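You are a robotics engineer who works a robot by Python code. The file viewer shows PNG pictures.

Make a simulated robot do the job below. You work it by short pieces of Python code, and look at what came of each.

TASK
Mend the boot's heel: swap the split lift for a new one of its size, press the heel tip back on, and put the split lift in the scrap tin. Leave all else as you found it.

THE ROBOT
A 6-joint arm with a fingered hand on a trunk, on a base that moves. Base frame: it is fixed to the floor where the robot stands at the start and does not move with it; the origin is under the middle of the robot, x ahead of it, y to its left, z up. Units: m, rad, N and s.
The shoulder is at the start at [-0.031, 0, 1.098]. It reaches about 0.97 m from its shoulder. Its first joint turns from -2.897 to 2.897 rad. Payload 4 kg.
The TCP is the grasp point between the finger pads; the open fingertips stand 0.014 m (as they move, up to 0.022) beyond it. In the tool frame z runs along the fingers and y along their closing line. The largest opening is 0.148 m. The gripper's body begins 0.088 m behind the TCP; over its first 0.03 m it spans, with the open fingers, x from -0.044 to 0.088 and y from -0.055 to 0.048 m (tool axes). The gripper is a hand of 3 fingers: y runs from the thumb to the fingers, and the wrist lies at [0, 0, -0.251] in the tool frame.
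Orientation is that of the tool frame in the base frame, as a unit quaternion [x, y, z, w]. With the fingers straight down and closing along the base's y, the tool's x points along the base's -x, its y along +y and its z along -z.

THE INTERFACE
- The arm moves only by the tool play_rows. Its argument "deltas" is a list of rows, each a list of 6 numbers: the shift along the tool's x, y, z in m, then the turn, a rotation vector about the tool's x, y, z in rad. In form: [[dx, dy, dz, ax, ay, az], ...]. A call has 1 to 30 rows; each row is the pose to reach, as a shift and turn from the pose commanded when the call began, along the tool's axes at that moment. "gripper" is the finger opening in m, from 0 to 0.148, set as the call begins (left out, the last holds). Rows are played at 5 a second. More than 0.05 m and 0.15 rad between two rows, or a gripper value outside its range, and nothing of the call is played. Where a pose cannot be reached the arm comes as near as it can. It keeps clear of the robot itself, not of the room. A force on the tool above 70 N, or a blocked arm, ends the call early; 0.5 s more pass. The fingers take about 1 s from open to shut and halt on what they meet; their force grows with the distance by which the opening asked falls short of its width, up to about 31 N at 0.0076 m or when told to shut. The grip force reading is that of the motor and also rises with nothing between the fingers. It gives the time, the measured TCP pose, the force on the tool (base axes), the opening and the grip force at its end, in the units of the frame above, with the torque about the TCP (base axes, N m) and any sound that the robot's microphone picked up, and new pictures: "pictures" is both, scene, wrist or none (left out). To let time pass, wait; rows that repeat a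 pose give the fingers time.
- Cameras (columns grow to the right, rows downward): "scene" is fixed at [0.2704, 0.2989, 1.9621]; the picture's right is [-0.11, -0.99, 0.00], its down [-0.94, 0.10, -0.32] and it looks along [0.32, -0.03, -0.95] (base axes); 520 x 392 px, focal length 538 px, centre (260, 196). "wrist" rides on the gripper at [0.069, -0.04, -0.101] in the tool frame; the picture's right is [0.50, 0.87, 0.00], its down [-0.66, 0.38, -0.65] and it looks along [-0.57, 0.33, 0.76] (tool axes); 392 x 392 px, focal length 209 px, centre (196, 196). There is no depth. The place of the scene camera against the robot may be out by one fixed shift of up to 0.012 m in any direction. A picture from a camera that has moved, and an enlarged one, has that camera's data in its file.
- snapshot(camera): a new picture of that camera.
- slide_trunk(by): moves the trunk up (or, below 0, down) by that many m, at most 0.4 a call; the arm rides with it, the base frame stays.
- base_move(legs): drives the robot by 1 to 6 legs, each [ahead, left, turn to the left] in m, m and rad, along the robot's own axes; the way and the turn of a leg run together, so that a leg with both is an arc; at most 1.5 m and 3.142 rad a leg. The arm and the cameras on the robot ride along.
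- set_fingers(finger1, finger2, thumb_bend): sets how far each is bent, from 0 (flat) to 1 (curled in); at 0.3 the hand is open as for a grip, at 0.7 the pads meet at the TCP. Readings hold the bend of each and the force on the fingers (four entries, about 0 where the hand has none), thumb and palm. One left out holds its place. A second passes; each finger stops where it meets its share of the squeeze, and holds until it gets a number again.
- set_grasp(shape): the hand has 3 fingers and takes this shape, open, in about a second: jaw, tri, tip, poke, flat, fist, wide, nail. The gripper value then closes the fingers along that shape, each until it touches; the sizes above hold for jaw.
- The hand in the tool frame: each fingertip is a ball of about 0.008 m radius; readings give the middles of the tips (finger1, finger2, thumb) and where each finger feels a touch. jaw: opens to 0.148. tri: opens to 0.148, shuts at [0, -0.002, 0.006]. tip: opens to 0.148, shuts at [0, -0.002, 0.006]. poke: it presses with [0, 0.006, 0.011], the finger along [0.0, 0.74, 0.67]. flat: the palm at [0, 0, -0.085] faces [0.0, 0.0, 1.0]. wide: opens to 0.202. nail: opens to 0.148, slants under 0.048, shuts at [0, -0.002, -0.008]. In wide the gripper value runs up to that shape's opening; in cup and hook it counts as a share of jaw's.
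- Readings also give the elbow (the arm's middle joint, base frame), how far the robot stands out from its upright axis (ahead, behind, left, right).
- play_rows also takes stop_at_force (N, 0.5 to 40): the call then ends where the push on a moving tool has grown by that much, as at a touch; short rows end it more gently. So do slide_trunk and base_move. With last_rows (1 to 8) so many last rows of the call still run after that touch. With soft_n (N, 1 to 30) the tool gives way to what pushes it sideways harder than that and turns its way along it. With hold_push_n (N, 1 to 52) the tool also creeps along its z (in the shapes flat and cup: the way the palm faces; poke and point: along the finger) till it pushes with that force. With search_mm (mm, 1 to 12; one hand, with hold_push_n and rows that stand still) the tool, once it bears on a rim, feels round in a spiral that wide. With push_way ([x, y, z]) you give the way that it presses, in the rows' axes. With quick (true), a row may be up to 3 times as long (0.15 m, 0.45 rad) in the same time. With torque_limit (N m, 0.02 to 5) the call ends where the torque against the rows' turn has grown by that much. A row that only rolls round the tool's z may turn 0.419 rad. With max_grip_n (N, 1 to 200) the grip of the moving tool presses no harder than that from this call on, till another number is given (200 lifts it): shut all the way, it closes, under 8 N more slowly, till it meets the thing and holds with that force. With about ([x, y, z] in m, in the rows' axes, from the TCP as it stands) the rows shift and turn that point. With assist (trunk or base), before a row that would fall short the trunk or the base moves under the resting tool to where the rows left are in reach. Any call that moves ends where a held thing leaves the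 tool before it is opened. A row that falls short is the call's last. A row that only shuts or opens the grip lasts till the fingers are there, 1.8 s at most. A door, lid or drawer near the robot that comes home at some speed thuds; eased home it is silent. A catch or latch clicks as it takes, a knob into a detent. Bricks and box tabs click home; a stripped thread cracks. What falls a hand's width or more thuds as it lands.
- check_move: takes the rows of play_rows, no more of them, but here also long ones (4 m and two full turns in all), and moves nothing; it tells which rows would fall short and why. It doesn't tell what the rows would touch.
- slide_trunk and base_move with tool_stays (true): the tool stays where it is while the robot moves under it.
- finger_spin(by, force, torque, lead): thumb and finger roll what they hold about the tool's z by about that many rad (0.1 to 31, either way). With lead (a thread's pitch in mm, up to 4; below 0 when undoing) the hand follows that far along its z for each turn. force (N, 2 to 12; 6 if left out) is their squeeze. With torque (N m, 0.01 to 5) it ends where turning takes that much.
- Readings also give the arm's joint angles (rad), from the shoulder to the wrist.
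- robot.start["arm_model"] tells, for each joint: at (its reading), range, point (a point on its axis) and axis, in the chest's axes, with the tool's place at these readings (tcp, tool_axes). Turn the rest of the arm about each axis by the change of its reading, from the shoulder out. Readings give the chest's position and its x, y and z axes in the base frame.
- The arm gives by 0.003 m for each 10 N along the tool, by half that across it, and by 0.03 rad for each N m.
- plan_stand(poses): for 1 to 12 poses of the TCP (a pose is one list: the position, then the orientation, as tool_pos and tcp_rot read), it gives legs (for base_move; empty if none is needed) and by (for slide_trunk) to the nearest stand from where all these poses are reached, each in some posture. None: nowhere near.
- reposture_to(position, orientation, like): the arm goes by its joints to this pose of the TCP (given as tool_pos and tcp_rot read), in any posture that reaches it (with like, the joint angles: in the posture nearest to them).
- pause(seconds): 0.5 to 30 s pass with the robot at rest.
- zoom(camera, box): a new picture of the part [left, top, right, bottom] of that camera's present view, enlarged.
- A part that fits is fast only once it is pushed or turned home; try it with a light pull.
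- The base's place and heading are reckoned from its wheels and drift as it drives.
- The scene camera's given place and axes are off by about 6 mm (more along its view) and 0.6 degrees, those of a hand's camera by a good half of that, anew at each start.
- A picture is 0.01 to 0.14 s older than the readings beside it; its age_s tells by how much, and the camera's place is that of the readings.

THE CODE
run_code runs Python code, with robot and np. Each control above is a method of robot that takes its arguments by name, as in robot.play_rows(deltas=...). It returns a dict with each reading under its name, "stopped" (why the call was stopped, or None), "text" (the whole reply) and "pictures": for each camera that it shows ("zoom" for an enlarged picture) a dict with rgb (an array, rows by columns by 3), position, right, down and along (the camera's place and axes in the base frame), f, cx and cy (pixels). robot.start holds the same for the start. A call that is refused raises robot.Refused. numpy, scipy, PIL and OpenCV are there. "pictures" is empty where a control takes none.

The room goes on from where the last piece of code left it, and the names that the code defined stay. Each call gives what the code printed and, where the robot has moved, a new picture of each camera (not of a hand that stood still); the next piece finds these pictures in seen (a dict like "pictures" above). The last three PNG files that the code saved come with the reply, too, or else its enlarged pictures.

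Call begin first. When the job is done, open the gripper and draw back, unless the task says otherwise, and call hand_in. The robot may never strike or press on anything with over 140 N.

Request:
begin()

```text
The code runs in /workdir/runs/start0.
clock: 0.0
tool_pos: [0.2319, 0.256, 1.2183]
tcp_rot: [0.0, 1.0, -0.001, 0.0]
contact_force: [0.0, -0.3, 0.9]
moment: [-0.01, 0.02, -0.01]
gripper_width: 0.1483
grasp_force: 0.1
shape: jaw
bend: [0.3, 0.3, 0.3]
finger forces: [0.0, 0.0, 0.0, 0.1, 0.1, 0.0]
fingertips: [[0.0711, 0.0404, 0.0053], [-0.0708, 0.0416, 0.0055], [-0.0001, -0.0812, 0.0058]]
joint angles: [-0.899, -0.154, 0.0, 1.742, -0.122, 1.457, -0.663]
elbow: [0.0168, -0.0162, 1.4695]
trunk travel left (down, up): [-0.25, 0.067]
robot x, y, heading: [0.0003, -0.003, -0.004]
stands out: [0.315, 0.293, 0.358, 0.26]
chest position: [-0.0606, 0.0005, 1.1031]
chest axes: [[0.988, 0.0, -0.1542], [0.0, 1.0, 0.0], [0.1542, 0.0, 0.988]]
at 0 s; pictures: scene, wrist
```

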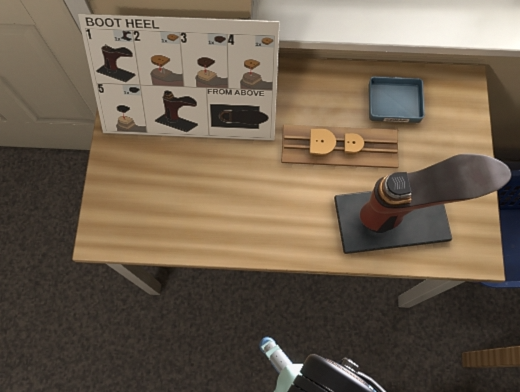

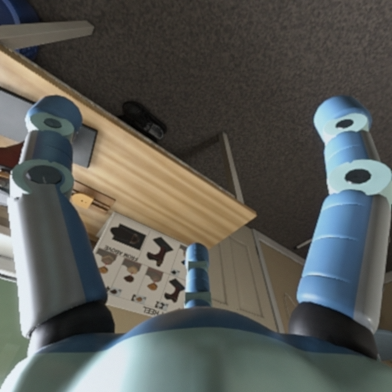

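```python
from PIL import Image
import os
print(robot.start.keys())
print({k:v for k,v in robot.start['pictures']['scene'].items() if k!='rgb'})
print(robot.start['arm_model'])
def zs(cam, box, name):
    r=robot.zoom(camera=cam, box=box)
    p=r['pictures']['zoom']
    Image.fromarray(p['rgb']).save(name)
    return p
p=zs('scene',[75,10,185,90],'a.png'); print(p['rgb'].shape, {k:v for k,v in p.items() if k!='rgb'})
p=zs('scene',[175,10,285,90],'b.png')
p=zs('scene',[85,70,285,145],'c.png')
```

```text
dict_keys(['stopped', 'text', 'clock', 'tool_pos', 'tcp_rot', 'contact_force', 'moment', 'gripper_width', 'grasp_force', 'shape', 'bend', 'finger forces', 'fingertips', 'joint angles', 'elbow', 'trunk travel left (down, up)', 'robot x, y, heading', 'stands out', 'chest position', 'chest axes', 'pictures', 'arm_model'])
{'position': array([0.2704, 0.2989, 1.9621]), 'right': array([-0.1093, -0.994 ,  0.    ]), 'down': array([-0.9421,  0.1036, -0.319 ]), 'along': array([ 0.317 , -0.0349, -0.9478]), 'f': 538.5, 'cx': 260.0, 'cy': 196.0, 'age_s': 0.019}
{'at': [-0.89919, -0.15411, 0.0, 1.74219, -0.122, 1.45752, -0.66357], 'range': [[-2.86234, 2.86234], [-1.46608, 2.05949], [0.0, 0.0], [0.03491, 2.56563], [-2.86234, 2.86234], [-2.00713, 2.00713], [-3.00197, 3.00197]], 'point': [[0.03, 0.0, -0.1675], [0.03, 0.0, 0.0], [0.0193, -0.0135, 0.111], [0.0176, -0.0156, 0.3758], [0.0868, 0.0715, 0.4119], [0.233, 0.2554, 0.4078], [0.2438, 0.2554, 0.3387]], 'axis': [[0.0, 0.0, -1.0], [-0.7828, 0.6222, 0.0], [0.0, 0.0, 0.0], [-0.7828, 0.6222, 0.0], [0.6221, 0.7827, -0.0173], [-0.7783, 0.6159, -0.1217], [0.1544, -0.0001, -0.988]], 'slides': [False, False, False, False, False, False, False], 'tcp': [0.2717, 0.2554, 0.1602], 'tool_axes': [[-0.988, 0.0, -0.1544], [0.0001, 1.0, -0.0001], [0.1544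, -0.0001, -0.988]]}
(392, 520, 3) {'position': array([0.2704, 0.2989, 1.9621]), 'right': array([-0.1093, -0.994 ,  0.    ]), 'down': array([-0.9421,  0.1036, -0.319 ]), 'along': array([ 0.317 , -0.0349, -0.9478]), 'f': 2545.7, 'cx': 874.5, 'cy': 886.2, 'age_s': 0.019}
at 0 s; pictures: a.png, b.png, c.png
```

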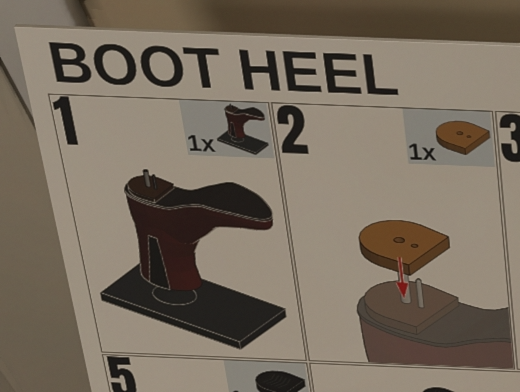

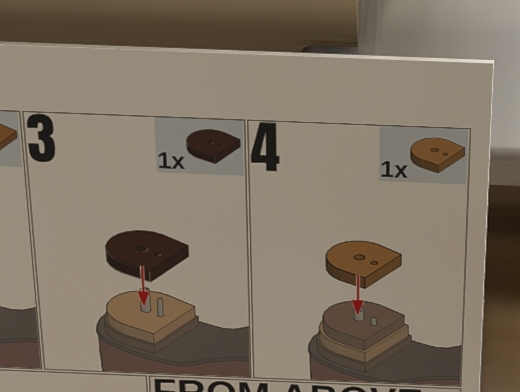

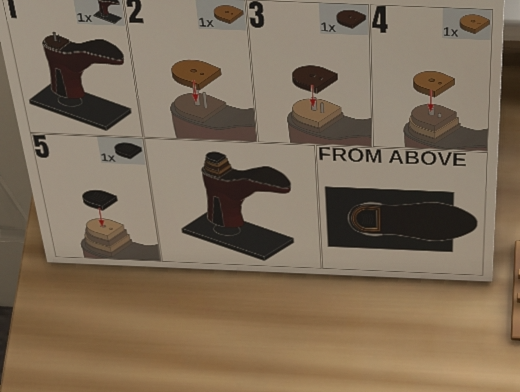

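```python
p=zs('scene',[350,155,440,223],'a.png')
p=zs('scene',[295,110,385,178],'b.png')
p=zs('scene',[100,80,190,148],'c.png')
```

```text
at 0 s; pictures: a.png, b.png, c.png
```

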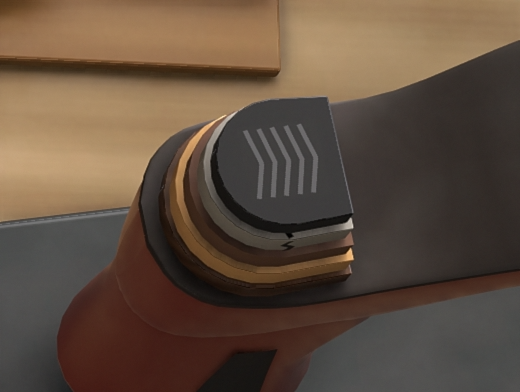

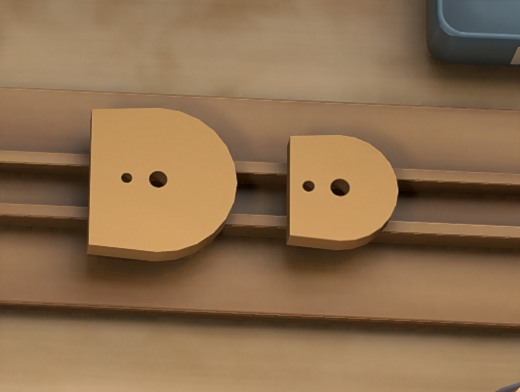

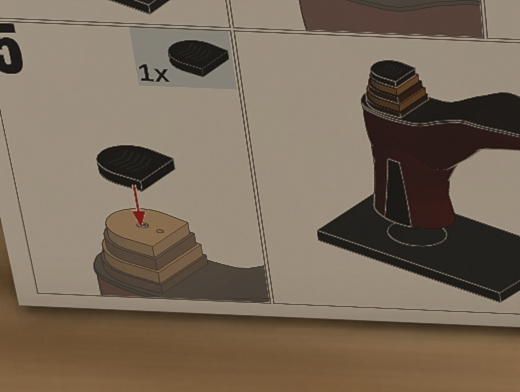

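```python
p=zs('scene',[350,60,450,135],'a.png')
p=zs('scene',[320,130,520,280],'b.png')
p=zs('scene',[195,80,285,148],'c.png')
print(robot.start['text'])
```

```text
clock: 0.0
tool_pos: [0.2319, 0.256, 1.2183]
tcp_rot: [0.0, 1.0, -0.001, 0.0]
contact_force: [0.0, -0.3, 0.9]
moment: [-0.01, 0.02, -0.01]
gripper_width: 0.1483
grasp_force: 0.1
shape: jaw
bend: [0.3, 0.3, 0.3]
finger forces: [0.0, 0.0, 0.0, 0.1, 0.1, 0.0]
fingertips: [[0.0711, 0.0404, 0.0053], [-0.0708, 0.0416, 0.0055], [-0.0001, -0.0812, 0.0058]]
joint angles: [-0.899, -0.154, 0.0, 1.742, -0.122, 1.457, -0.663]
elbow: [0.0168, -0.0162, 1.4695]
trunk travel left (down, up): [-0.25, 0.067]
robot x, y, heading: [0.0003, -0.003, -0.004]
stands out: [0.315, 0.293, 0.358, 0.26]
chest position: [-0.0606, 0.0005, 1.1031]
chest axes: [[0.988, 0.0, -0.1542], [0.0, 1.0, 0.0], [0.1542, 0.0, 0.988]]
at 0 s; pictures: a.png, b.png, c.png
```

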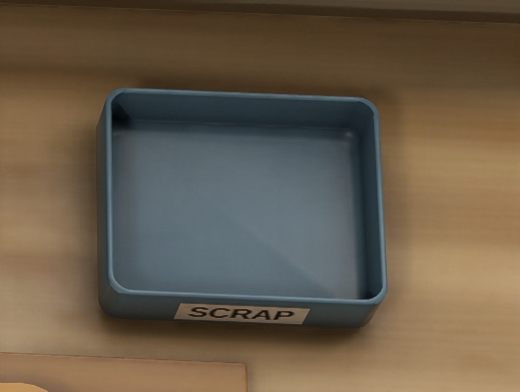

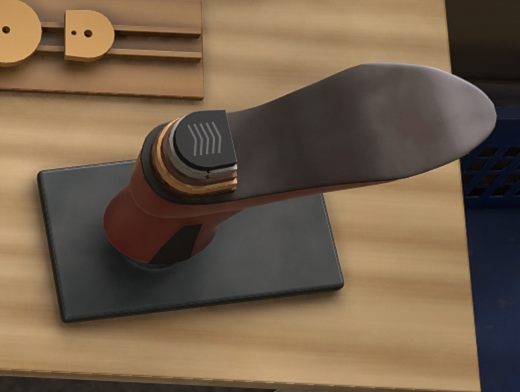

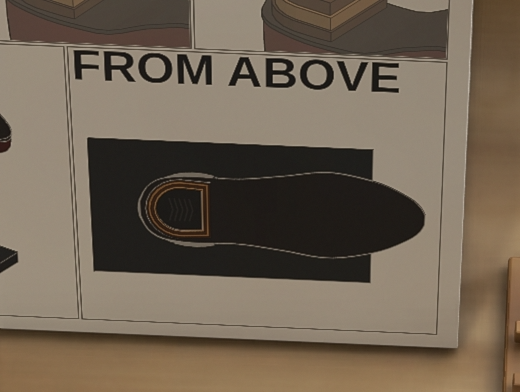

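```python
from scipy.spatial.transform import Rotation as Rot
import cv2, json
np.set_printoptions(precision=4, suppress=True, linewidth=150)
S={'last':robot.start}
S['p']=np.array(robot.start['tool_pos']); S['R']=Rot.from_quat(robot.start['tcp_rot'])
def Rdown(yaw_deg):
    return Rot.from_euler('z',yaw_deg,degrees=True)*Rot.from_quat([0,1,0,0])
def brief(r):
    R=Rot.from_quat(r['tcp_rot']); d=(R*Rdown(0).inv()).as_euler('ZYX',degrees=True)
    print('t',r['clock'],'stop',r['stopped'],'p',r['tool_pos'],'ypr',d.round(2),'F',r['contact_force'],'M',r['moment'],'w',r['gripper_width'],'g',r['grasp_force'],'ff',r['finger forces'])
def sync(r):
    S['last']=r; S['p']=np.array(r['tool_pos']); S['R']=Rot.from_quat(r['tcp_rot'])
def rows_to(p,R,step=0.03,astep=0.12,nmin=1):
    dp=S['R'].inv().apply(np.array(p)-S['p']); dr=(S['R'].inv()*R).as_rotvec()
    n=int(max(nmin,np.ceil(np.linalg.norm(dp)/step),np.ceil(np.linalg.norm(dr)/astep)))
    return [list(map(float,np.r_[dp,dr]*(i+1)/n)) for i in range(n)]
def go(p=None,R=None,step=0.03,astep=0.12,hold=0,quiet=False,**kw):
    p=S['p'].copy() if p is None else np.array(p,float); R=S['R'] if R is None else R
    while True:
        rows=rows_to(p,R,step,astep)
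        last=len(rows)+hold<=30
        rows=rows+[rows[-1]]*hold if last else rows[:min(30,len(rows)-1)]
        r=robot.play_rows(deltas=rows,**kw)
        S['last']=r
        if r['stopped']:
            sync(r); break
        d=np.array(rows[-1]); S['p']=S['p']+S['R'].apply(d[:3]); S['R']=S['R']*Rot.from_rotvec(d[3:])
        if last: break
    if not quiet: brief(r)
    return r
def ray(pic,u,v):
    d=np.array(pic['along'])+(u-pic['cx'])/pic['f']*np.array(pic['right'])+(v-pic['cy'])/pic['f']*np.array(pic['down'])
    return np.array(pic['position']),d/np.linalg.norm(d)
def onz(pic,u,v,z):
    o,d=ray(pic,u,v); return o+d*(z-o[2])/d[2]
def proj(pic,P):
    q=np.atleast_2d(P)-np.array(pic['position']); z=q@np.array(pic['along'])
    return np.c_[pic['cx']+pic['f']*(q@np.array(pic['right']))/z, pic['cy']+pic['f']*(q@np.array(pic['down']))/z]
def tri(obs):
    A=np.zeros((3,3));b=np.zeros(3)
    for pic,u,v in obs:
        o,d=ray(pic,u,v); M=np.eye(3)-np.outer(d,d); A+=M; b+=M@o
    P=np.linalg.solve(A,b)
    return P,[ (proj(pic,P)[0]-[u,v]).round(1) for pic,u,v in obs]
sc0=robot.start['pictures']['scene']
# keep reference pictures of the start
ref={}
ref['heel']=robot.zoom(camera='scene',box=[355,155,441,220])['pictures']['zoom']
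ref['rack']=robot.zoom(camera='scene',box=[295,110,381,175])['pictures']['zoom']
ref['stand']=robot.zoom(camera='scene',box=[320,130,520,280])['pictures']['zoom']
ref['tin']=robot.zoom(camera='scene',box=[350,60,450,135])['pictures']['zoom']
ref['rackall']=robot.zoom(camera='scene',box=[270,90,410,195])['pictures']['zoom']
for z in (0.75,0.85,0.95,1.05): print(z,onz(sc0,399,183,z),onz(sc0,354,142,z),onz(sc0,396,100,z),onz(sc0,300,270,z))
print(robot.check_move(deltas=rows_to([0.42,0.0,1.25],Rdown(0)))['text'])
r=go([0.42,0.0,1.25],Rdown(0),pictures='both')
w1=r['pictures']['wrist']; Image.fromarray(w1['rgb']).save('a.png')
print(r['text'])
```

```text
0.75 [ 0.6721 -0.0801  0.75  ] [0.7897 0.0093 0.75  ] [ 0.8926 -0.1152  0.75  ] [0.4897 0.1834 0.75  ]
0.85 [ 0.6389 -0.0489  0.85  ] [0.7469 0.0332 0.85  ] [ 0.8413 -0.0811  0.85  ] [0.4716 0.1929 0.85  ]
0.95 [ 0.6058 -0.0176  0.95  ] [0.704  0.0571 0.95  ] [ 0.7899 -0.0469  0.95  ] [0.4535 0.2025 0.95  ]
1.05 [0.5727 0.0137 1.05  ] [0.6612 0.081  1.05  ] [ 0.7386 -0.0127  1.05  ] [0.4354 0.212  1.05  ]
every row is in reach
fingertips at the last pose, as now bent (base frame): [[0.35, 0.04, 1.245], [0.492, 0.04, 1.245], [0.421, -0.083, 1.244]]
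t 2.7 stop None p [0.4217, -0.0007, 1.2485] ypr [0.   0.11 0.  ] F [0.2, 0.0, 0.2] M [-0.02, -0.01, 0.01] w 0.1483 g 0.0 ff [0.0, 0.0, 0.0, 0.0, 0.0, 0.0]
clock: 2.7
tool_pos: [0.4217, -0.0007, 1.2485]
tcp_rot: [0.0, 1.0, 0.0, -0.001]
contact_force: [0.2, 0.0, 0.2]
moment: [-0.02, -0.01, 0.01]
gripper_width: 0.1483
grasp_force: 0.0
shape: jaw
bend: [0.3, 0.3, 0.3]
finger forces: [0.0, 0.0, 0.0, 0.0, 0.0, 0.0]
fingertips: [[0.0711, 0.0404, 0.0053], [-0.0708, 0.0416, 0.0055], [-0.0001, -0.0812, 0.0058]]
joint angles: [0.003, 0.035, 0.0, 1.372, 0.003, 1.583, -1.574]
elbow: [0.0763, 0.0004, 1.4562]
joints allow a turn about the tool's z of: [4.538, -1.396]
trunk travel left (down, up): [-0.25, 0.067]
robot x, y, heading: [0.0003, -0.003, -0.004]
stands out: [0.505, 0.293, 0.358, 0.26]
chest position: [-0.0606, 0.0005, 1.1031]
chest axes: [[0.988, 0.0, -0.1542], [0.0, 1.0, 0.0], [0.1542, 0.0, 0.988]]
at 3 s; pictures: scene, wrist, a.png
```

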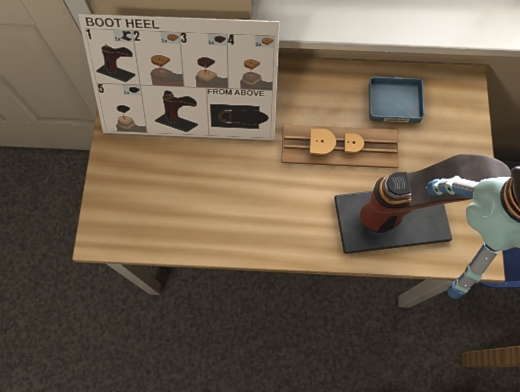

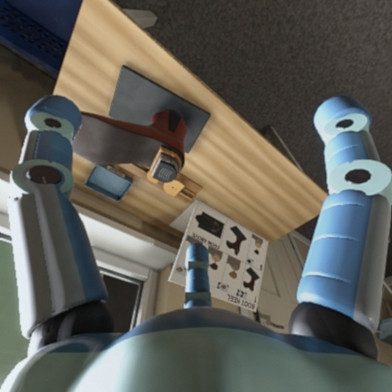

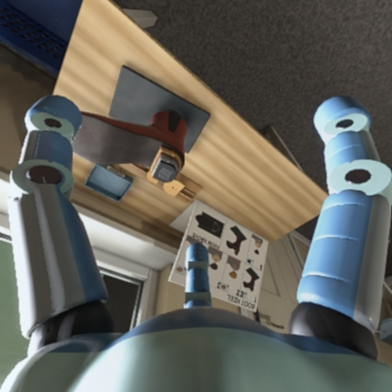

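```python
w1h=zs('wrist',[135,135,201,201],'a.png')
w1s=zs('wrist',[75,50,235,210],'b.png')
Image.fromarray(ref['heel']['rgb']).save('c.png')
print({k:v for k,v in w1h.items() if k!='rgb'}, w1h['rgb'].shape)
```

```text
{'position': array([ 0.3529, -0.04  ,  1.3503]), 'right': array([-0.5   ,  0.8661,  0.0034]), 'down': array([0.6566, 0.3765, 0.6536]), 'along': array([ 0.5647,  0.329 , -0.7569]), 'f': 1241.7, 'cx': 362.3, 'cy': 362.3, 'age_s': 0.04} (392, 392, 3)
at 3 s; pictures: a.png, b.png, c.png
```

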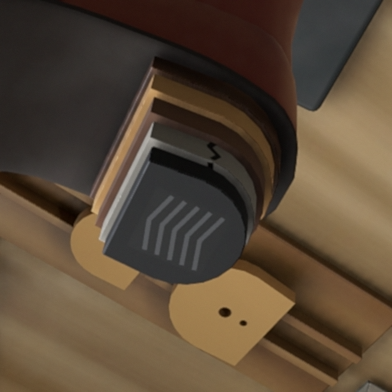

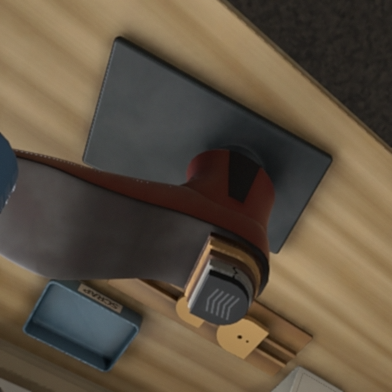

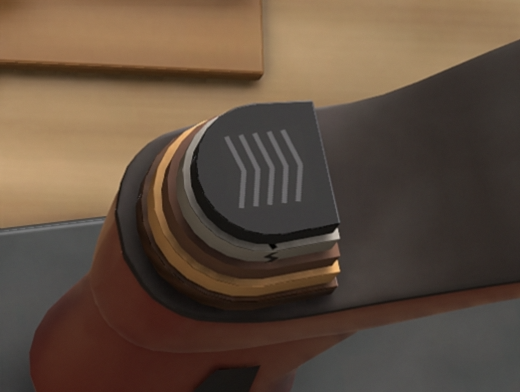

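```python
print('tip near corner',tri([(ref['heel'],338,212),(w1h,151,162)]))
print('tip far corner',tri([(ref['heel'],313,102),(w1h,104,252)]))
Image.fromarray(ref['rack']['rgb']).save('a.png'); Image.fromarray(ref['stand']['rgb']).save('b.png')
s=90/86
print('big hole',tri([(ref['rack'],158*s,180*s),(w1h,224,312)]))
print('stand corner',tri([(ref['stand'],63,319),(w1s,331,156)]))
print('stand corner',tri([(ref['stand'],343,287),(w1s,117,38)]))
```

```text
tip near corner (array([ 0.551 , -0.0009,  1.0478]), [array([-11.2,  22.6]), array([-21.4,  14.6])])
tip far corner (array([ 0.5876, -0.0006,  1.0463]), [array([-12.6,  20.3]), array([-20.2,  11.8])])
big hole (array([0.762 , 0.1035, 0.8211]), [array([-9.1, 18.5]), array([-11.8,   7.8])])
stand corner (array([0.5035, 0.0881, 0.8057]), [array([-0.1,  5.2]), array([-2.5,  3.4])])
stand corner (array([ 0.4936, -0.1284,  0.865 ]), [array([-0.9,  4.3]), array([-2.8,  3.2])])
at 3 s; pictures: a.png, b.png
```

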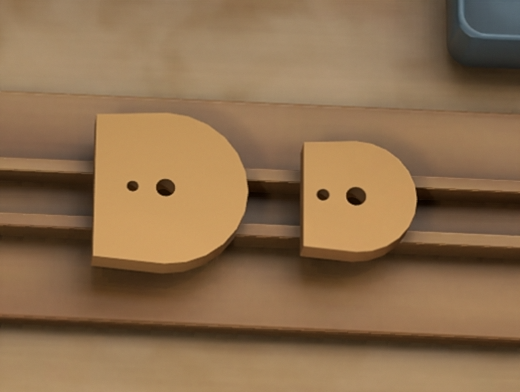

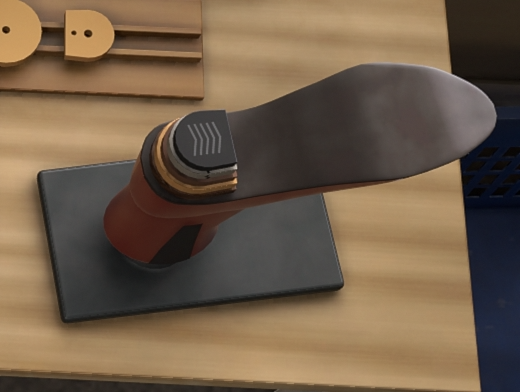

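```python
V={}
def view(name,P,half=33,fn=None):
    w=robot.snapshot(camera='wrist')['pictures']['wrist']
    u,v=proj(w,P)[0]; u=int(np.clip(round(u),half,392-half)); v=int(np.clip(round(v),half,392-half))
    r=robot.zoom(camera='wrist',box=[u-half,v-half,u+half,v+half])
    z=r['pictures']['zoom']; z['tp']=np.array(S['last']['tool_pos']); z['tR']=Rot.from_quat(S['last']['tcp_rot']); z['full']=w
    V[name]=z
    if fn: Image.fromarray(z['rgb']).resize((784,784),Image.LANCZOS).save(fn)
    return z
H=np.array([0.569,0.017,1.046])
r=go([0.55,0.015,1.14],Rdown(0),hold=2)
view('h1',H,40,'a.png')
print(robot.snapshot(camera='wrist').keys())
```

```text
t 4.5 stop None p [0.5515, 0.0135, 1.1411] ypr [ 0.    0.   -0.11] F [-0.8, 0.1, 0.1] M [0.0, 0.01, 0.01] w 0.1483 g 0.0 ff [0.0, 0.1, 0.0, 0.0, 0.0, 0.1]
dict_keys(['stopped', 'text', 'taken', 'pictures'])
at 5 s; pictures: scene, wrist, a.png
```

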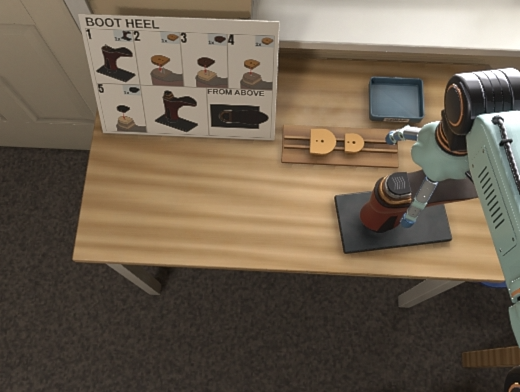

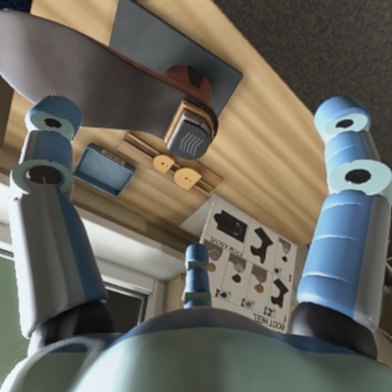

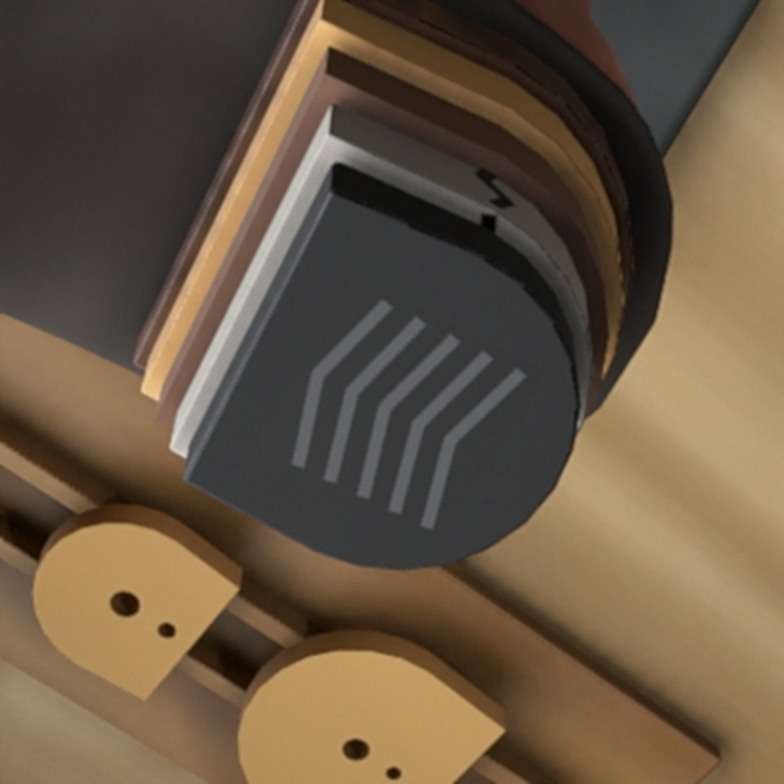

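```python
Hc=np.array([0.569,0.017,1.040])
def vp(yaw,z,back=0.03):
    R=Rdown(yaw); return np.array([Hc[0],Hc[1],z])+R.apply([0.866*back,-0.5*back,0]),R
p,R=vp(60,1.11,0.02); r=go(p,R,hold=2,astep=0.14); view('h2',Hc,45,'a.png')
p,R=vp(-60,1.11,0.02); r=go(p,R,hold=2,astep=0.14); view('h3',Hc,45,'b.png')
p,R=vp(-150,1.11,0.02); print(robot.check_move(deltas=rows_to(p,R,astep=0.14))['text'])
r=go(p,R,hold=2,astep=0.14); view('h4',Hc,45,'c.png')
print(r['text'])
```

```text
t 6.6 stop None p [0.5691, -0.003, 1.1092] ypr [60.26 -0.1  -0.06] F [0.0, -0.2, -0.5] M [0.04, -0.05, 0.02] w 0.1483 g 0.0 ff [0.0, 0.0, 0.0, 0.1, 0.0, 0.0]
t 10.1 stop None p [0.5529, 0.0259, 1.1099] ypr [-60.    -0.1    0.06] F [0.3, 0.3, 0.4] M [-0.01, 0.02, 0.01] w 0.1483 g 0.0 ff [0.1, 0.0, 0.0, 0.1, 0.1, 0.1]
every row is in reach
fingertips at the last pose, as now bent (base frame): [[0.662, 0.034, 1.105], [0.539, -0.037, 1.104], [0.539, 0.105, 1.105]]
t 13.0 stop None p [0.5797, 0.0345, 1.1115] ypr [-150.09    0.14   -0.08] F [-0.5, 0.7, 0.0] M [0.02, 0.0, 0.02] w 0.1483 g 0.1 ff [0.1, 0.1, 0.1, 0.0, 0.0, 0.0]
clock: 13.0
tool_pos: [0.5797, 0.0345, 1.1115]
tcp_rot: [0.966, 0.258, 0.001, -0.001]
contact_force: [-0.5, 0.7, 0.0]
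mean force: [-0.38, 0.19, -0.02]
moment: [0.02, 0.0, 0.02]
gripper_width: 0.1483
grasp_force: 0.1
shape: jaw
bend: [0.3, 0.3, 0.3]
finger forces: [0.1, 0.1, 0.1, 0.0, 0.0, 0.0]
fingertips: [[0.0711, 0.0404, 0.0053], [-0.0708, 0.0416, 0.0055], [-0.0001, -0.0812, 0.0058]]
joint angles: [-0.059, 0.524, 0.0, 1.014, -0.007, 1.45, 1.107]
elbow: [0.2322, 0.0093, 1.365]
joints allow a turn about the tool's z of: [1.745, -4.014]
trunk travel left (down, up): [-0.25, 0.067]
robot x, y, heading: [0.0003, -0.003, -0.004]
stands out: [0.671, 0.293, 0.358, 0.26]
chest position: [-0.0606, 0.0005, 1.1031]
chest axes: [[0.988, 0.0, -0.1542], [0.0, 1.0, 0.0], [0.1542, 0.0, 0.988]]
at 13 s; pictures: scene, wrist, a.png, b.png, c.png
```

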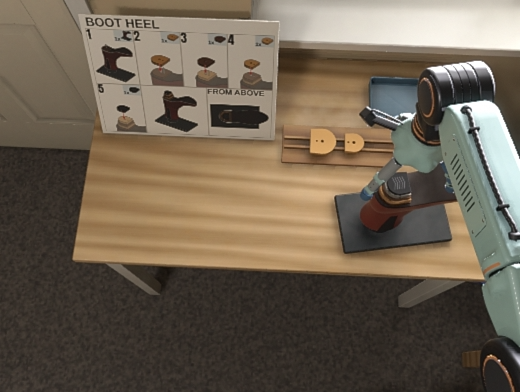

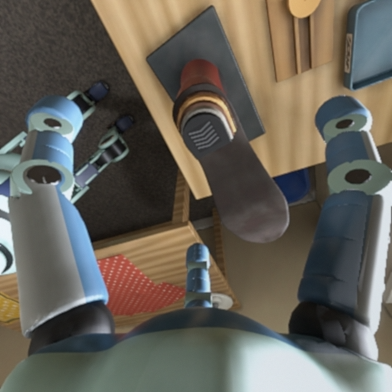

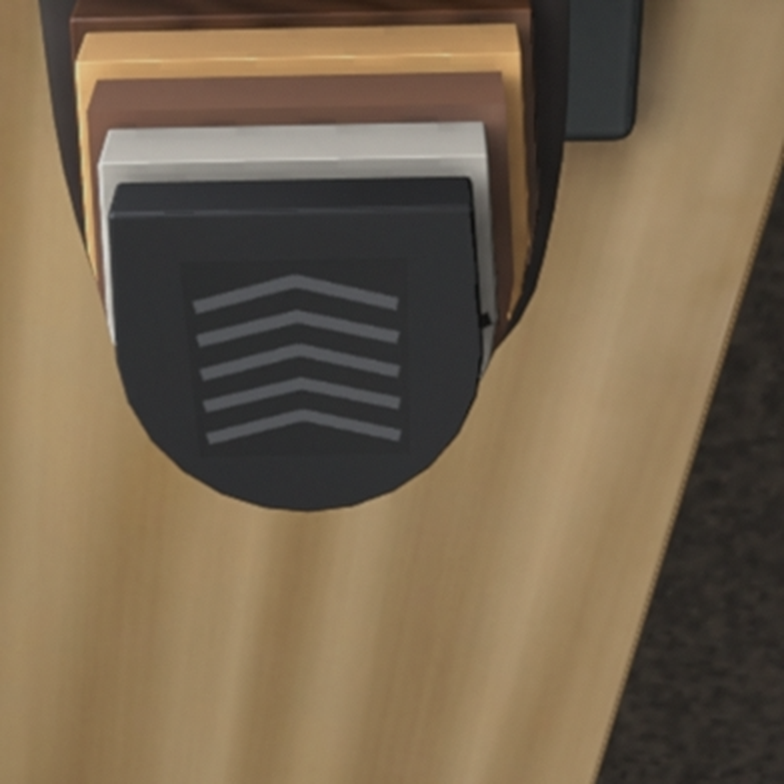

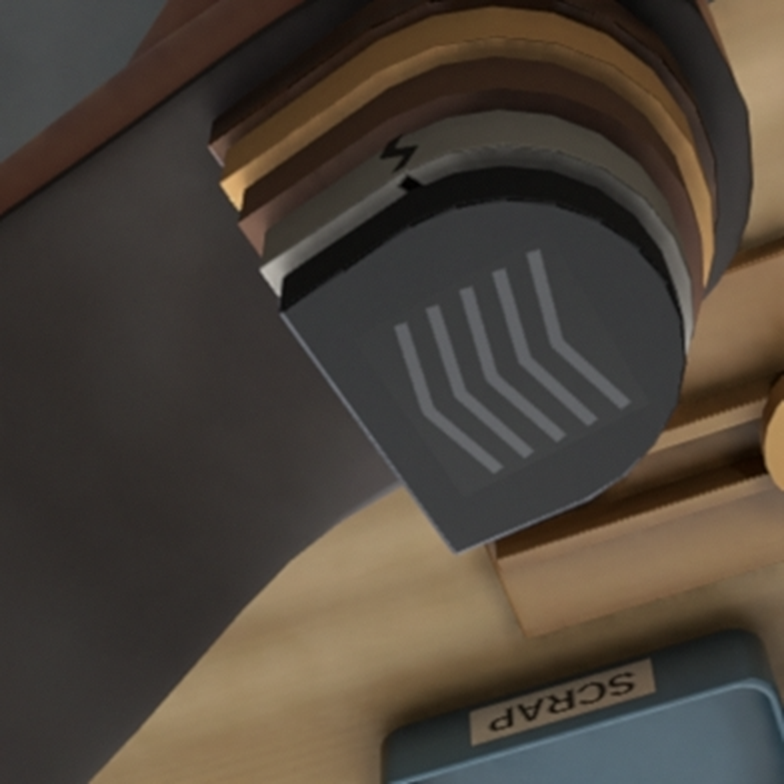

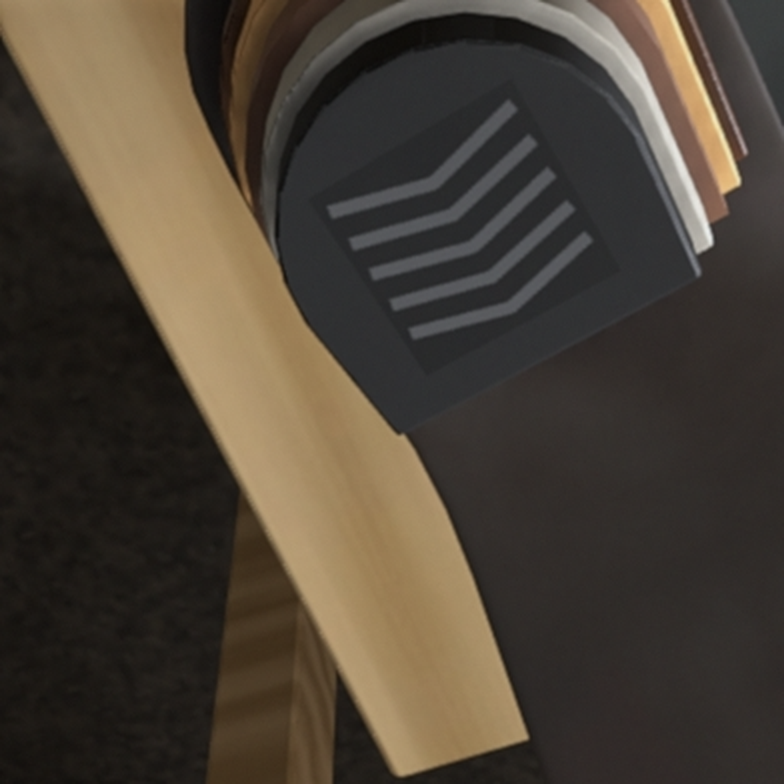

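```python
from scipy.optimize import least_squares
obs={'h1':dict(N=(333,196),F=(186,481),a1=(386,302),b1=(317,376),c1=(299,466),a5=(521,373),b5=(451,441),c5=(428,527)),
'h2':dict(N=(472,208),F=(110,214),a1=(398,304),b1=(296,281),c1=(194,306),a5=(400,436),b5=(303,415),c5=(208,439)),
'h3':dict(N=(282,314),F=(456,553),a1=(401,324),b1=(428,410),c1=(497,471),a5=(533,251),b5=(556,342),c5=(626,405)),
'h4':dict(N=(400,434),F=(700,273),a1=(410,334),b1=(510,309),c1=(589,236),a5=(330,212),b5=(433,186),c5=(513,104))}
def corr(pic,c):
    M=np.c_[pic['right'],pic['down'],pic['along']]
    M2=M@Rot.from_rotvec(c[:3]).as_matrix()
    q=dict(pic); q['right'],q['down'],q['along']=M2.T; q['position']=np.array(pic['position'])+M@c[3:6]
    return q
def ba(obs):
    names=sorted({k for o in obs.values() for k in o})
    P0=np.array([tri([(V[v],o[k][0]/2,o[k][1]/2) for v,o in obs.items() if k in o])[0] for k in names])
    def res(x):
        P=dict(zip(names,x[6:].reshape(-1,3))); out=[]
        for v,o in obs.items():
            q=corr(V[v],x[:6])
            for k,uv in o.items(): out+=list((proj(q,P[k])[0]-np.array(uv)/2)/q['f']/0.001)
        return np.r_[out,x[:3]/0.006,x[3:6]/0.003]
    x0=np.r_[np.zeros(6),P0.ravel()]
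    s=least_squares(res,x0,x_scale=1e-3)
    print('rms mrad before',np.sqrt(np.mean(res(x0)[:-6]**2)),'after',np.sqrt(np.mean(s.fun[:-6]**2)))
    print('cal',s.x[:6], 'sd',np.sqrt(np.diag(np.linalg.inv(s.jac.T@s.jac)))[:9])
    return s.x[:6],dict(zip(names,s.x[6:].reshape(-1,3)))
cal,P=ba(obs)
for k in P: print(k,P[k])
d=P['F']-P['N']; print(np.linalg.norm(d),np.degrees(np.arctan2(d[1],d[0])))
d=P['b5']-P['b1']; print(np.linalg.norm(d),np.degrees(np.arctan2(d[1],d[0])))
```

```text
rms mrad before 3.75375030323354 after 1.8053889045983065
cal [-0.0075  0.0073  0.0062 -0.0029 -0.0053 -0.0036] sd [0.0039 0.0044 0.0047 0.0008 0.0023 0.0025 0.0003 0.0003 0.0032]
F [0.6026 0.0047 1.0136]
N [0.5614 0.0038 1.014 ]
a1 [0.5695 0.0153 1.0144]
a5 [0.5691 0.0334 1.0146]
b1 [0.5815 0.0124 1.0147]
b5 [0.581  0.0304 1.0149]
c1 [0.5935 0.0158 1.0145]
c5 [0.593  0.0339 1.0146]
0.041219980851558057 1.2509783920435444
0.018000721234130924 91.58491310384298
at 13 s; pictures: none, as the robot has not moved
```

```python
def T(*l): 
    P,e=tri([(corr(V[v],cal),u/2,w/2) for v,u,w in l]); return P,np.array(e).ravel()
print('tip bot',T(('h1',335,165),('h2',469,178)))
print('grey top',T(('h1',331,138),('h2',488,153),('h3',260,270)))
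print('grey bot',T(('h1',333,106),('h2',483,122)))
print('brown top',T(('h1',329,76),('h2',505,98),('h3',239,223)))
print('tan top',T(('h1',324,24),('h2',521,50),('h3',220,183)))
print('grey top far',T(('h1',169,448),('h2',99,163),('h4',714,247)))
print('tan top far',T(('h1',141,392),('h2',76,64),('h4',741,186)))
for v,pts in {'h2':[(305,511),(117,350),(481,370),(160,450),(440,455)],'h3':[(520,198),(620,228),(683,320),(660,440),(400,245)],'h4':[(460,42),(350,85),(278,230),(600,72),(310,325)]}.items():
    for u,w in pts: print(v,onz(corr(V[v],cal),u/2,w/2,1.0143))
```

```text
tip bot (array([0.5615, 0.0036, 1.0056]), array([ 0. , -0. ,  0.2, -0.1]))
grey top (array([0.5596, 0.0019, 1.0033]), array([-0.3, -1. , -1.4,  1.4, -1. , -0.6]))
grey bot (array([0.5594, 0.0017, 0.9939]), array([-0.1, -0.4, -0. ,  0.2]))
brown top (array([ 0.557 , -0.0003,  0.9925]), array([-0.9, -0.7, -1.2,  1.6, -1. , -1. ]))
tan top (array([ 0.5548, -0.0025,  0.9829]), array([-0.6, -1.4, -1.7,  1.8, -1.1, -0.7]))
grey top far (array([0.6045, 0.0021, 1.005 ]), array([-1.1,  0.5,  1.7,  0.2,  0.2, -0.7]))
tan top far (array([ 0.6094, -0.002 ,  0.9853]), array([-1.4,  0.5,  1.1,  0.2, -0.5, -0.6]))
h2 [0.5817 0.0447 1.0143]
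h2 [0.6036 0.0214 1.0143]
h2 [0.5597 0.0241 1.0143]
h2 [0.5996 0.0355 1.0143]
h2 [0.5644 0.0362 1.0143]
h3 [0.5627 0.0357 1.0143]
h3 [0.5717 0.044  1.0143]
h3 [0.5861 0.0454 1.0143]
h3 [0.5999 0.0361 1.0143]
h3 [0.5608 0.0211 1.0143]
h4 [0.5908 0.0423 1.0143]
h4 [0.5782 0.0443 1.0143]
h4 [0.5624 0.034  1.0143]
h4 [0.6024 0.0318 1.0143]
h4 [0.5592 0.0218 1.0143]
at 13 s; pictures: none, as the robot has not moved
```

```python
r=go([0.56,0.025,1.12],Rdown(1.4),astep=0.14)
for sh in ('jaw','tip','nail'):
    robot.set_grasp(shape=sh)
    for g in (0.07,0.056,0.048,0.04,0.03):
        r=robot.play_rows(deltas=[[0]*6]*3,gripper=g,pictures='wrist' if g==0.04 else 'none')
        print(sh,g,r['gripper_width'],r['bend'],r['fingertips'])
        if g==0.04: Image.fromarray(r['pictures']['wrist']['rgb']).resize((784,784),Image.LANCZOS).save({'jaw':'a','tip':'b','nail':'c'}[sh]+'.png')
```

```text
t 17.3 stop None p [0.5612, 0.0246, 1.1218] ypr [1.49 0.11 0.46] F [-0.1, 0.5, -0.6] M [-0.03, 0.03, 0.02] w 0.1483 g 0.1 ff [0.0, 0.1, 0.1, 0.1, 0.0, 0.0]
jaw 0.07 0.0692 [0.52, 0.52, 0.51] [[0.0377, 0.0208, 0.006], [-0.0377, 0.0205, 0.0064], [0.0, -0.0421, 0.0061]]
jaw 0.056 0.056 [0.55, 0.55, 0.55] [[0.0308, 0.0182, 0.0061], [-0.0307, 0.018, 0.0061], [0.0004, -0.0361, 0.0059]]
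jaw 0.048 0.0489 [0.57, 0.57, 0.57] [[0.0279, 0.0159, 0.0043], [-0.0282, 0.0163, 0.0055], [0.0009, -0.0318, 0.0061]]
jaw 0.04 0.0394 [0.6, 0.6, 0.59] [[0.0236, 0.0144, 0.0063], [-0.0235, 0.0132, 0.0063], [0.0001, -0.028, 0.0063]]
jaw 0.03 0.0283 [0.62, 0.62, 0.62] [[0.0185, 0.0116, 0.0063], [-0.0191, 0.0112, 0.0055], [0.0003, -0.0217, 0.0065]]
tip 0.07 0.0691 [0.51, 0.51, 0.51] [[0.0373, 0.0224, 0.0059], [-0.0369, 0.0214, 0.0065], [0.0002, -0.043, 0.0058]]
tip 0.056 0.0558 [0.55, 0.55, 0.55] [[0.0312, 0.0173, 0.0061], [-0.0311, 0.0176, 0.0064], [-0.0001, -0.0364, 0.0067]]
tip 0.048 0.0469 [0.58, 0.58, 0.57] [[0.0281, 0.0154, 0.0058], [-0.0272, 0.0152, 0.0064], [0.0, -0.0325, 0.0055]]
tip 0.04 0.0394 [0.6, 0.6, 0.59] [[0.0234, 0.0128, 0.0056], [-0.0236, 0.0131, 0.0056], [-0.0004, -0.0274, 0.0062]]
tip 0.03 0.0291 [0.62, 0.62, 0.62] [[0.0197, 0.0108, 0.0057], [-0.0202, 0.0118, 0.006], [0.0002, -0.0238, 0.0063]]
nail 0.07 0.0706 [0.52, 0.52, 0.5] [[0.0357, 0.0212, 0.004], [-0.0358, 0.0217, 0.0052], [-0.0003, -0.0429, 0.0054]]
nail 0.056 0.0548 [0.57, 0.57, 0.47] [[0.0307, 0.0181, -0.0048], [-0.0304, 0.0181, -0.0029], [0.0003, -0.0356, -0.0032]]
nail 0.048 0.0478 [0.61, 0.61, 0.5] [[0.0272, 0.0161, -0.0087], [-0.0268, 0.0157, -0.0078], [0.0004, -0.0313, -0.0087]]
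nail 0.04 0.0364 [0.64, 0.64, 0.52] [[0.0228, 0.013, -0.0074], [-0.0245, 0.0144, -0.0077], [-0.0003, -0.0278, -0.0074]]
nail 0.03 0.0282 [0.67, 0.67, 0.55] [[0.0197, 0.0112, -0.0082], [-0.02, 0.0102, -0.0087], [0.0001, -0.023, -0.0079]]
at 41 s; pictures: scene, wrist, a.png, b.png, c.png
```

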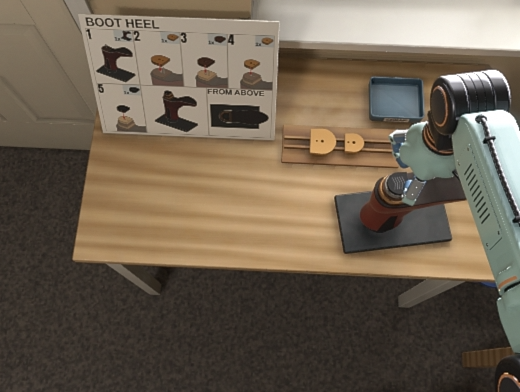

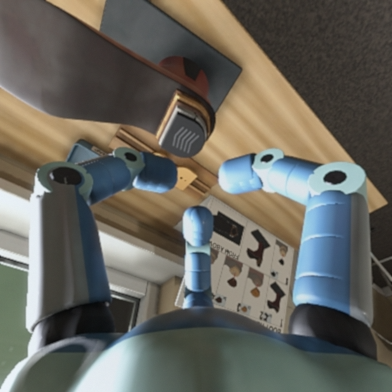

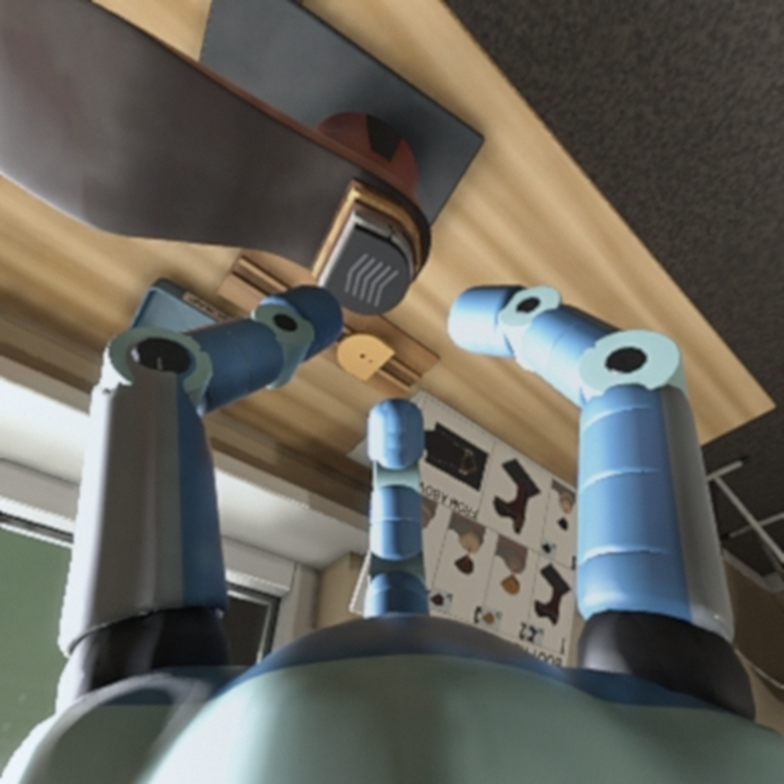

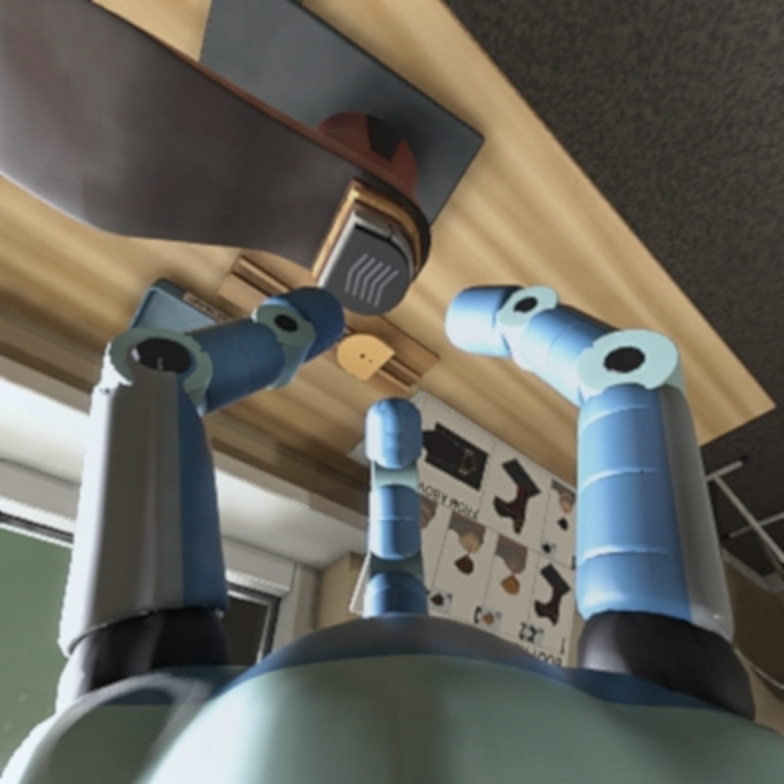

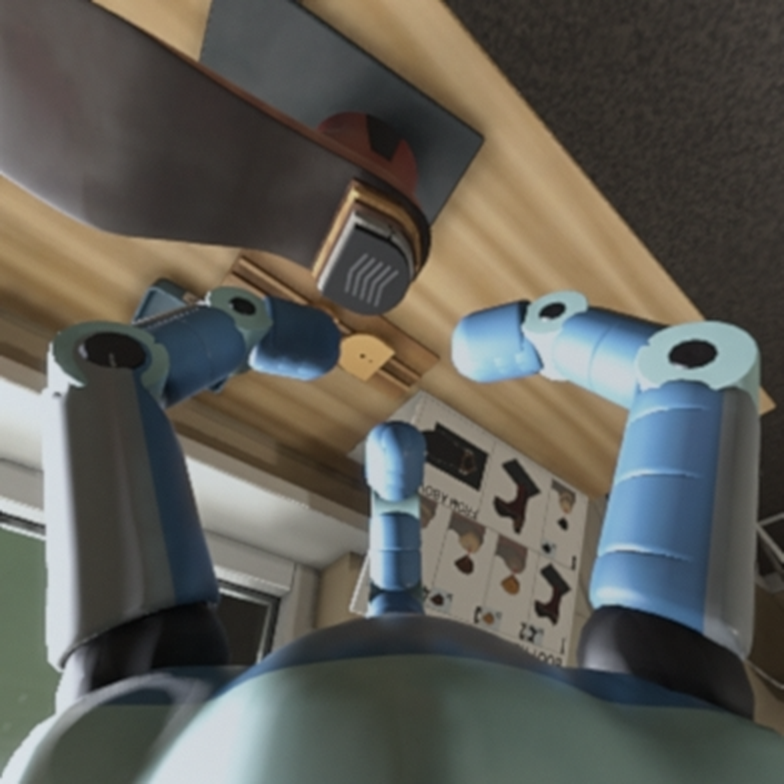

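```python
robot.set_grasp(shape='jaw')
print('small hole',tri([(ref['rack'],356,196),(corr(V['h1'],cal),124/2,604/2)]))
print('big hole',tri([(ref['rack'],166,187),(corr(V['h1'],cal),356/2,749/2)]))
print('big hole w/w',tri([(corr(w1h,cal),224,312),(corr(V['h1'],cal),356/2,749/2)]))
def pose(p,yaw): return [float(x) for x in list(p)+list(Rdown(yaw).as_quat())]
poses=[pose([0.5815,0.0245,1.01],0),pose([0.5815,0.0245,1.12],0),pose([0.77,0.02,0.81],-185),pose([0.77,-0.05,0.81],0),pose([0.87,-0.09,0.81],0),pose([0.87,-0.09,1.08],0)]
for ps in poses:
    print(ps[:3],robot.plan_stand(poses=[ps])['text'])
print(robot.plan_stand(poses=poses)['text'])
print(robot.check_move(deltas=rows_to([0.77,0.02,0.82],Rdown(0),step=1))['text'])
print(robot.check_move(deltas=rows_to([0.87,-0.09,0.82],Rdown(0),step=1))['text'])
```

```text
small hole (array([0.7466, 0.0329, 0.8316]), [array([-6.5, 18.1]), array([-11.4,   9.8])])
big hole (array([0.7605, 0.1026, 0.8261]), [array([-5.2, 18. ]), array([-10.1,   9.4])])
big hole w/w (array([0.7842, 0.12  , 0.7787]), [array([-0.2, -0.4]), array([0.2, 0.3])])
[0.5815, 0.0245, 1.01] legs: [[0.075, 0.0, 0.0]]
by: 0.0
[0.5815, 0.0245, 1.12] legs: [[0.15, 0.0, 0.0]]
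by: 0.0
[0.77, 0.02, 0.81] legs: [[0.225, 0.0, 0.0]]
by: 0.0
[0.77, -0.05, 0.81] legs: [[0.225, 0.0, 0.0]]
by: 0.0
[0.87, -0.09, 0.81] legs: [[0.375, 0.075, 0.0]]
by: 0.0
[0.87, -0.09, 1.08] legs: [[0.375, 0.075, 0.0]]
by: 0.0
legs: [[0.375, 0.075, 0.0]]
by: 0.0
would fall short: row 1 (row 1: the arm is stretched; short by 0.144 m and 0.017 rad; no clear posture reaches the last pose from here; it does with the base 0.2 m ahead and 0.0 to the left; with assist the robot looks for a place from which the rows are in reach)
fingertips at the last pose, as now bent (base frame): [[0.701, 0.06, 0.815], [0.841, 0.06, 0.815], [0.771, -0.061, 0.814]]
would fall short: row 1 (row 1: the arm is stretched; short by 0.282 m and 0.017 rad; no clear posture reaches the last pose from here; it does with the base 0.3 m ahead and 0.0 to the left; with assist the robot looks for a place from which the rows are in reach)
fingertips at the last pose, as now bent (base frame): [[0.801, -0.05, 0.815], [0.941, -0.05, 0.815], [0.871, -0.171, 0.814]]
at 42 s; pictures: scene, wrist
```

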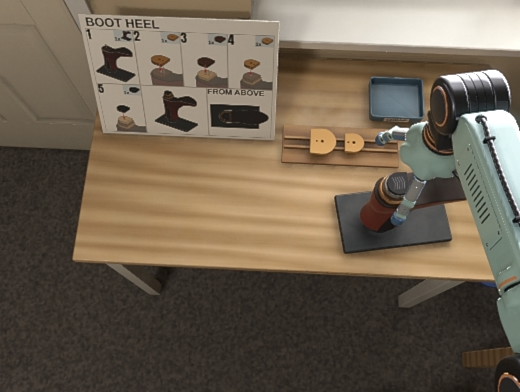

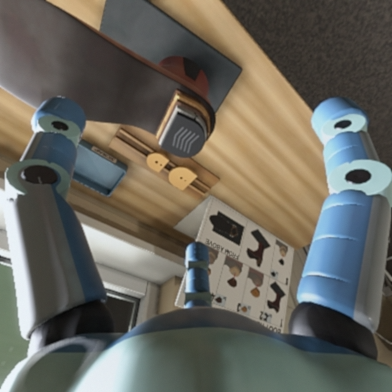

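```python
print('legs',onz(sc0,405,304,0),onz(sc0,156,292,0))
print('table corners',[onz(sc0,u,v,0.755) for u,v in [(73,261),(505,280),(487,65),(110,60)]])
print('chair', onz(sc0,465,358,0.0), onz(sc0,465,358,0.45))
r=go([0.45,0.10,1.15],Rdown(-205),astep=0.14,gripper=0.148,pictures='both')
w=r['pictures']['wrist']; V['body']=w
Image.fromarray(w['rgb']).resize((980,980),Image.LANCZOS).save('a.png')
print(r['text'])
```

```text
legs [ 0.4617 -0.2475  0.    ] [0.6027 0.6417 0.    ]
table corners [array([0.5656, 0.6939, 0.755 ]), array([ 0.416, -0.271,  0.755]), array([ 0.9641, -0.3657,  0.755 ]), array([1.0852, 0.5993, 0.755 ])]
chair [ 0.2553 -0.4195  0.    ] [ 0.2588 -0.2547  0.45  ]
t 44.9 stop None p [0.4963, 0.0714, 1.1387] ypr [91.46  0.33 -0.16] F [-0.3, 0.2, -0.2] M [0.03, 0.03, 0.02] w 0.1467 g 0.0 ff [0.0, 0.1, 0.0, 0.0, 0.0, 0.1]
clock: 44.9
tool_pos: [0.4963, 0.0714, 1.1387]
tcp_rot: [0.716, -0.698, 0.003, 0.001]
contact_force: [-0.3, 0.2, -0.2]
moment: [0.03, 0.03, 0.02]
gripper_width: 0.1467
grasp_force: 0.0
shape: jaw
bend: [0.3, 0.3, 0.31]
finger forces: [0.0, 0.1, 0.0, 0.0, 0.0, 0.1]
fingertips: [[0.0705, 0.0413, 0.0059], [-0.0712, 0.0416, 0.0065], [0.0004, -0.0821, 0.0063]]
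joint angles: [-0.15, 0.258, 0.0, 1.375, -0.028, 1.353, -3.014]
elbow: [0.1559, 0.0187, 1.4254]
out of reach, approached as far as the arm can: row 13 (row 13: joint 6 at its end (1 is at the shoulder); short by 0.007 m and 0.175 rad)
joints allow a turn about the tool's z of: [5.934, 0.0]
trunk travel left (down, up): [-0.25, 0.067]
robot x, y, heading: [0.0003, -0.003, -0.004]
stands out: [0.587, 0.293, 0.358, 0.26]
chest position: [-0.0606, 0.0006, 1.1031]
chest axes: [[0.988, 0.0, -0.1542], [0.0, 1.0, -0.0001], [0.1542, 0.0001, 0.988]]
at 45 s; pictures: scene, wrist, a.png
```

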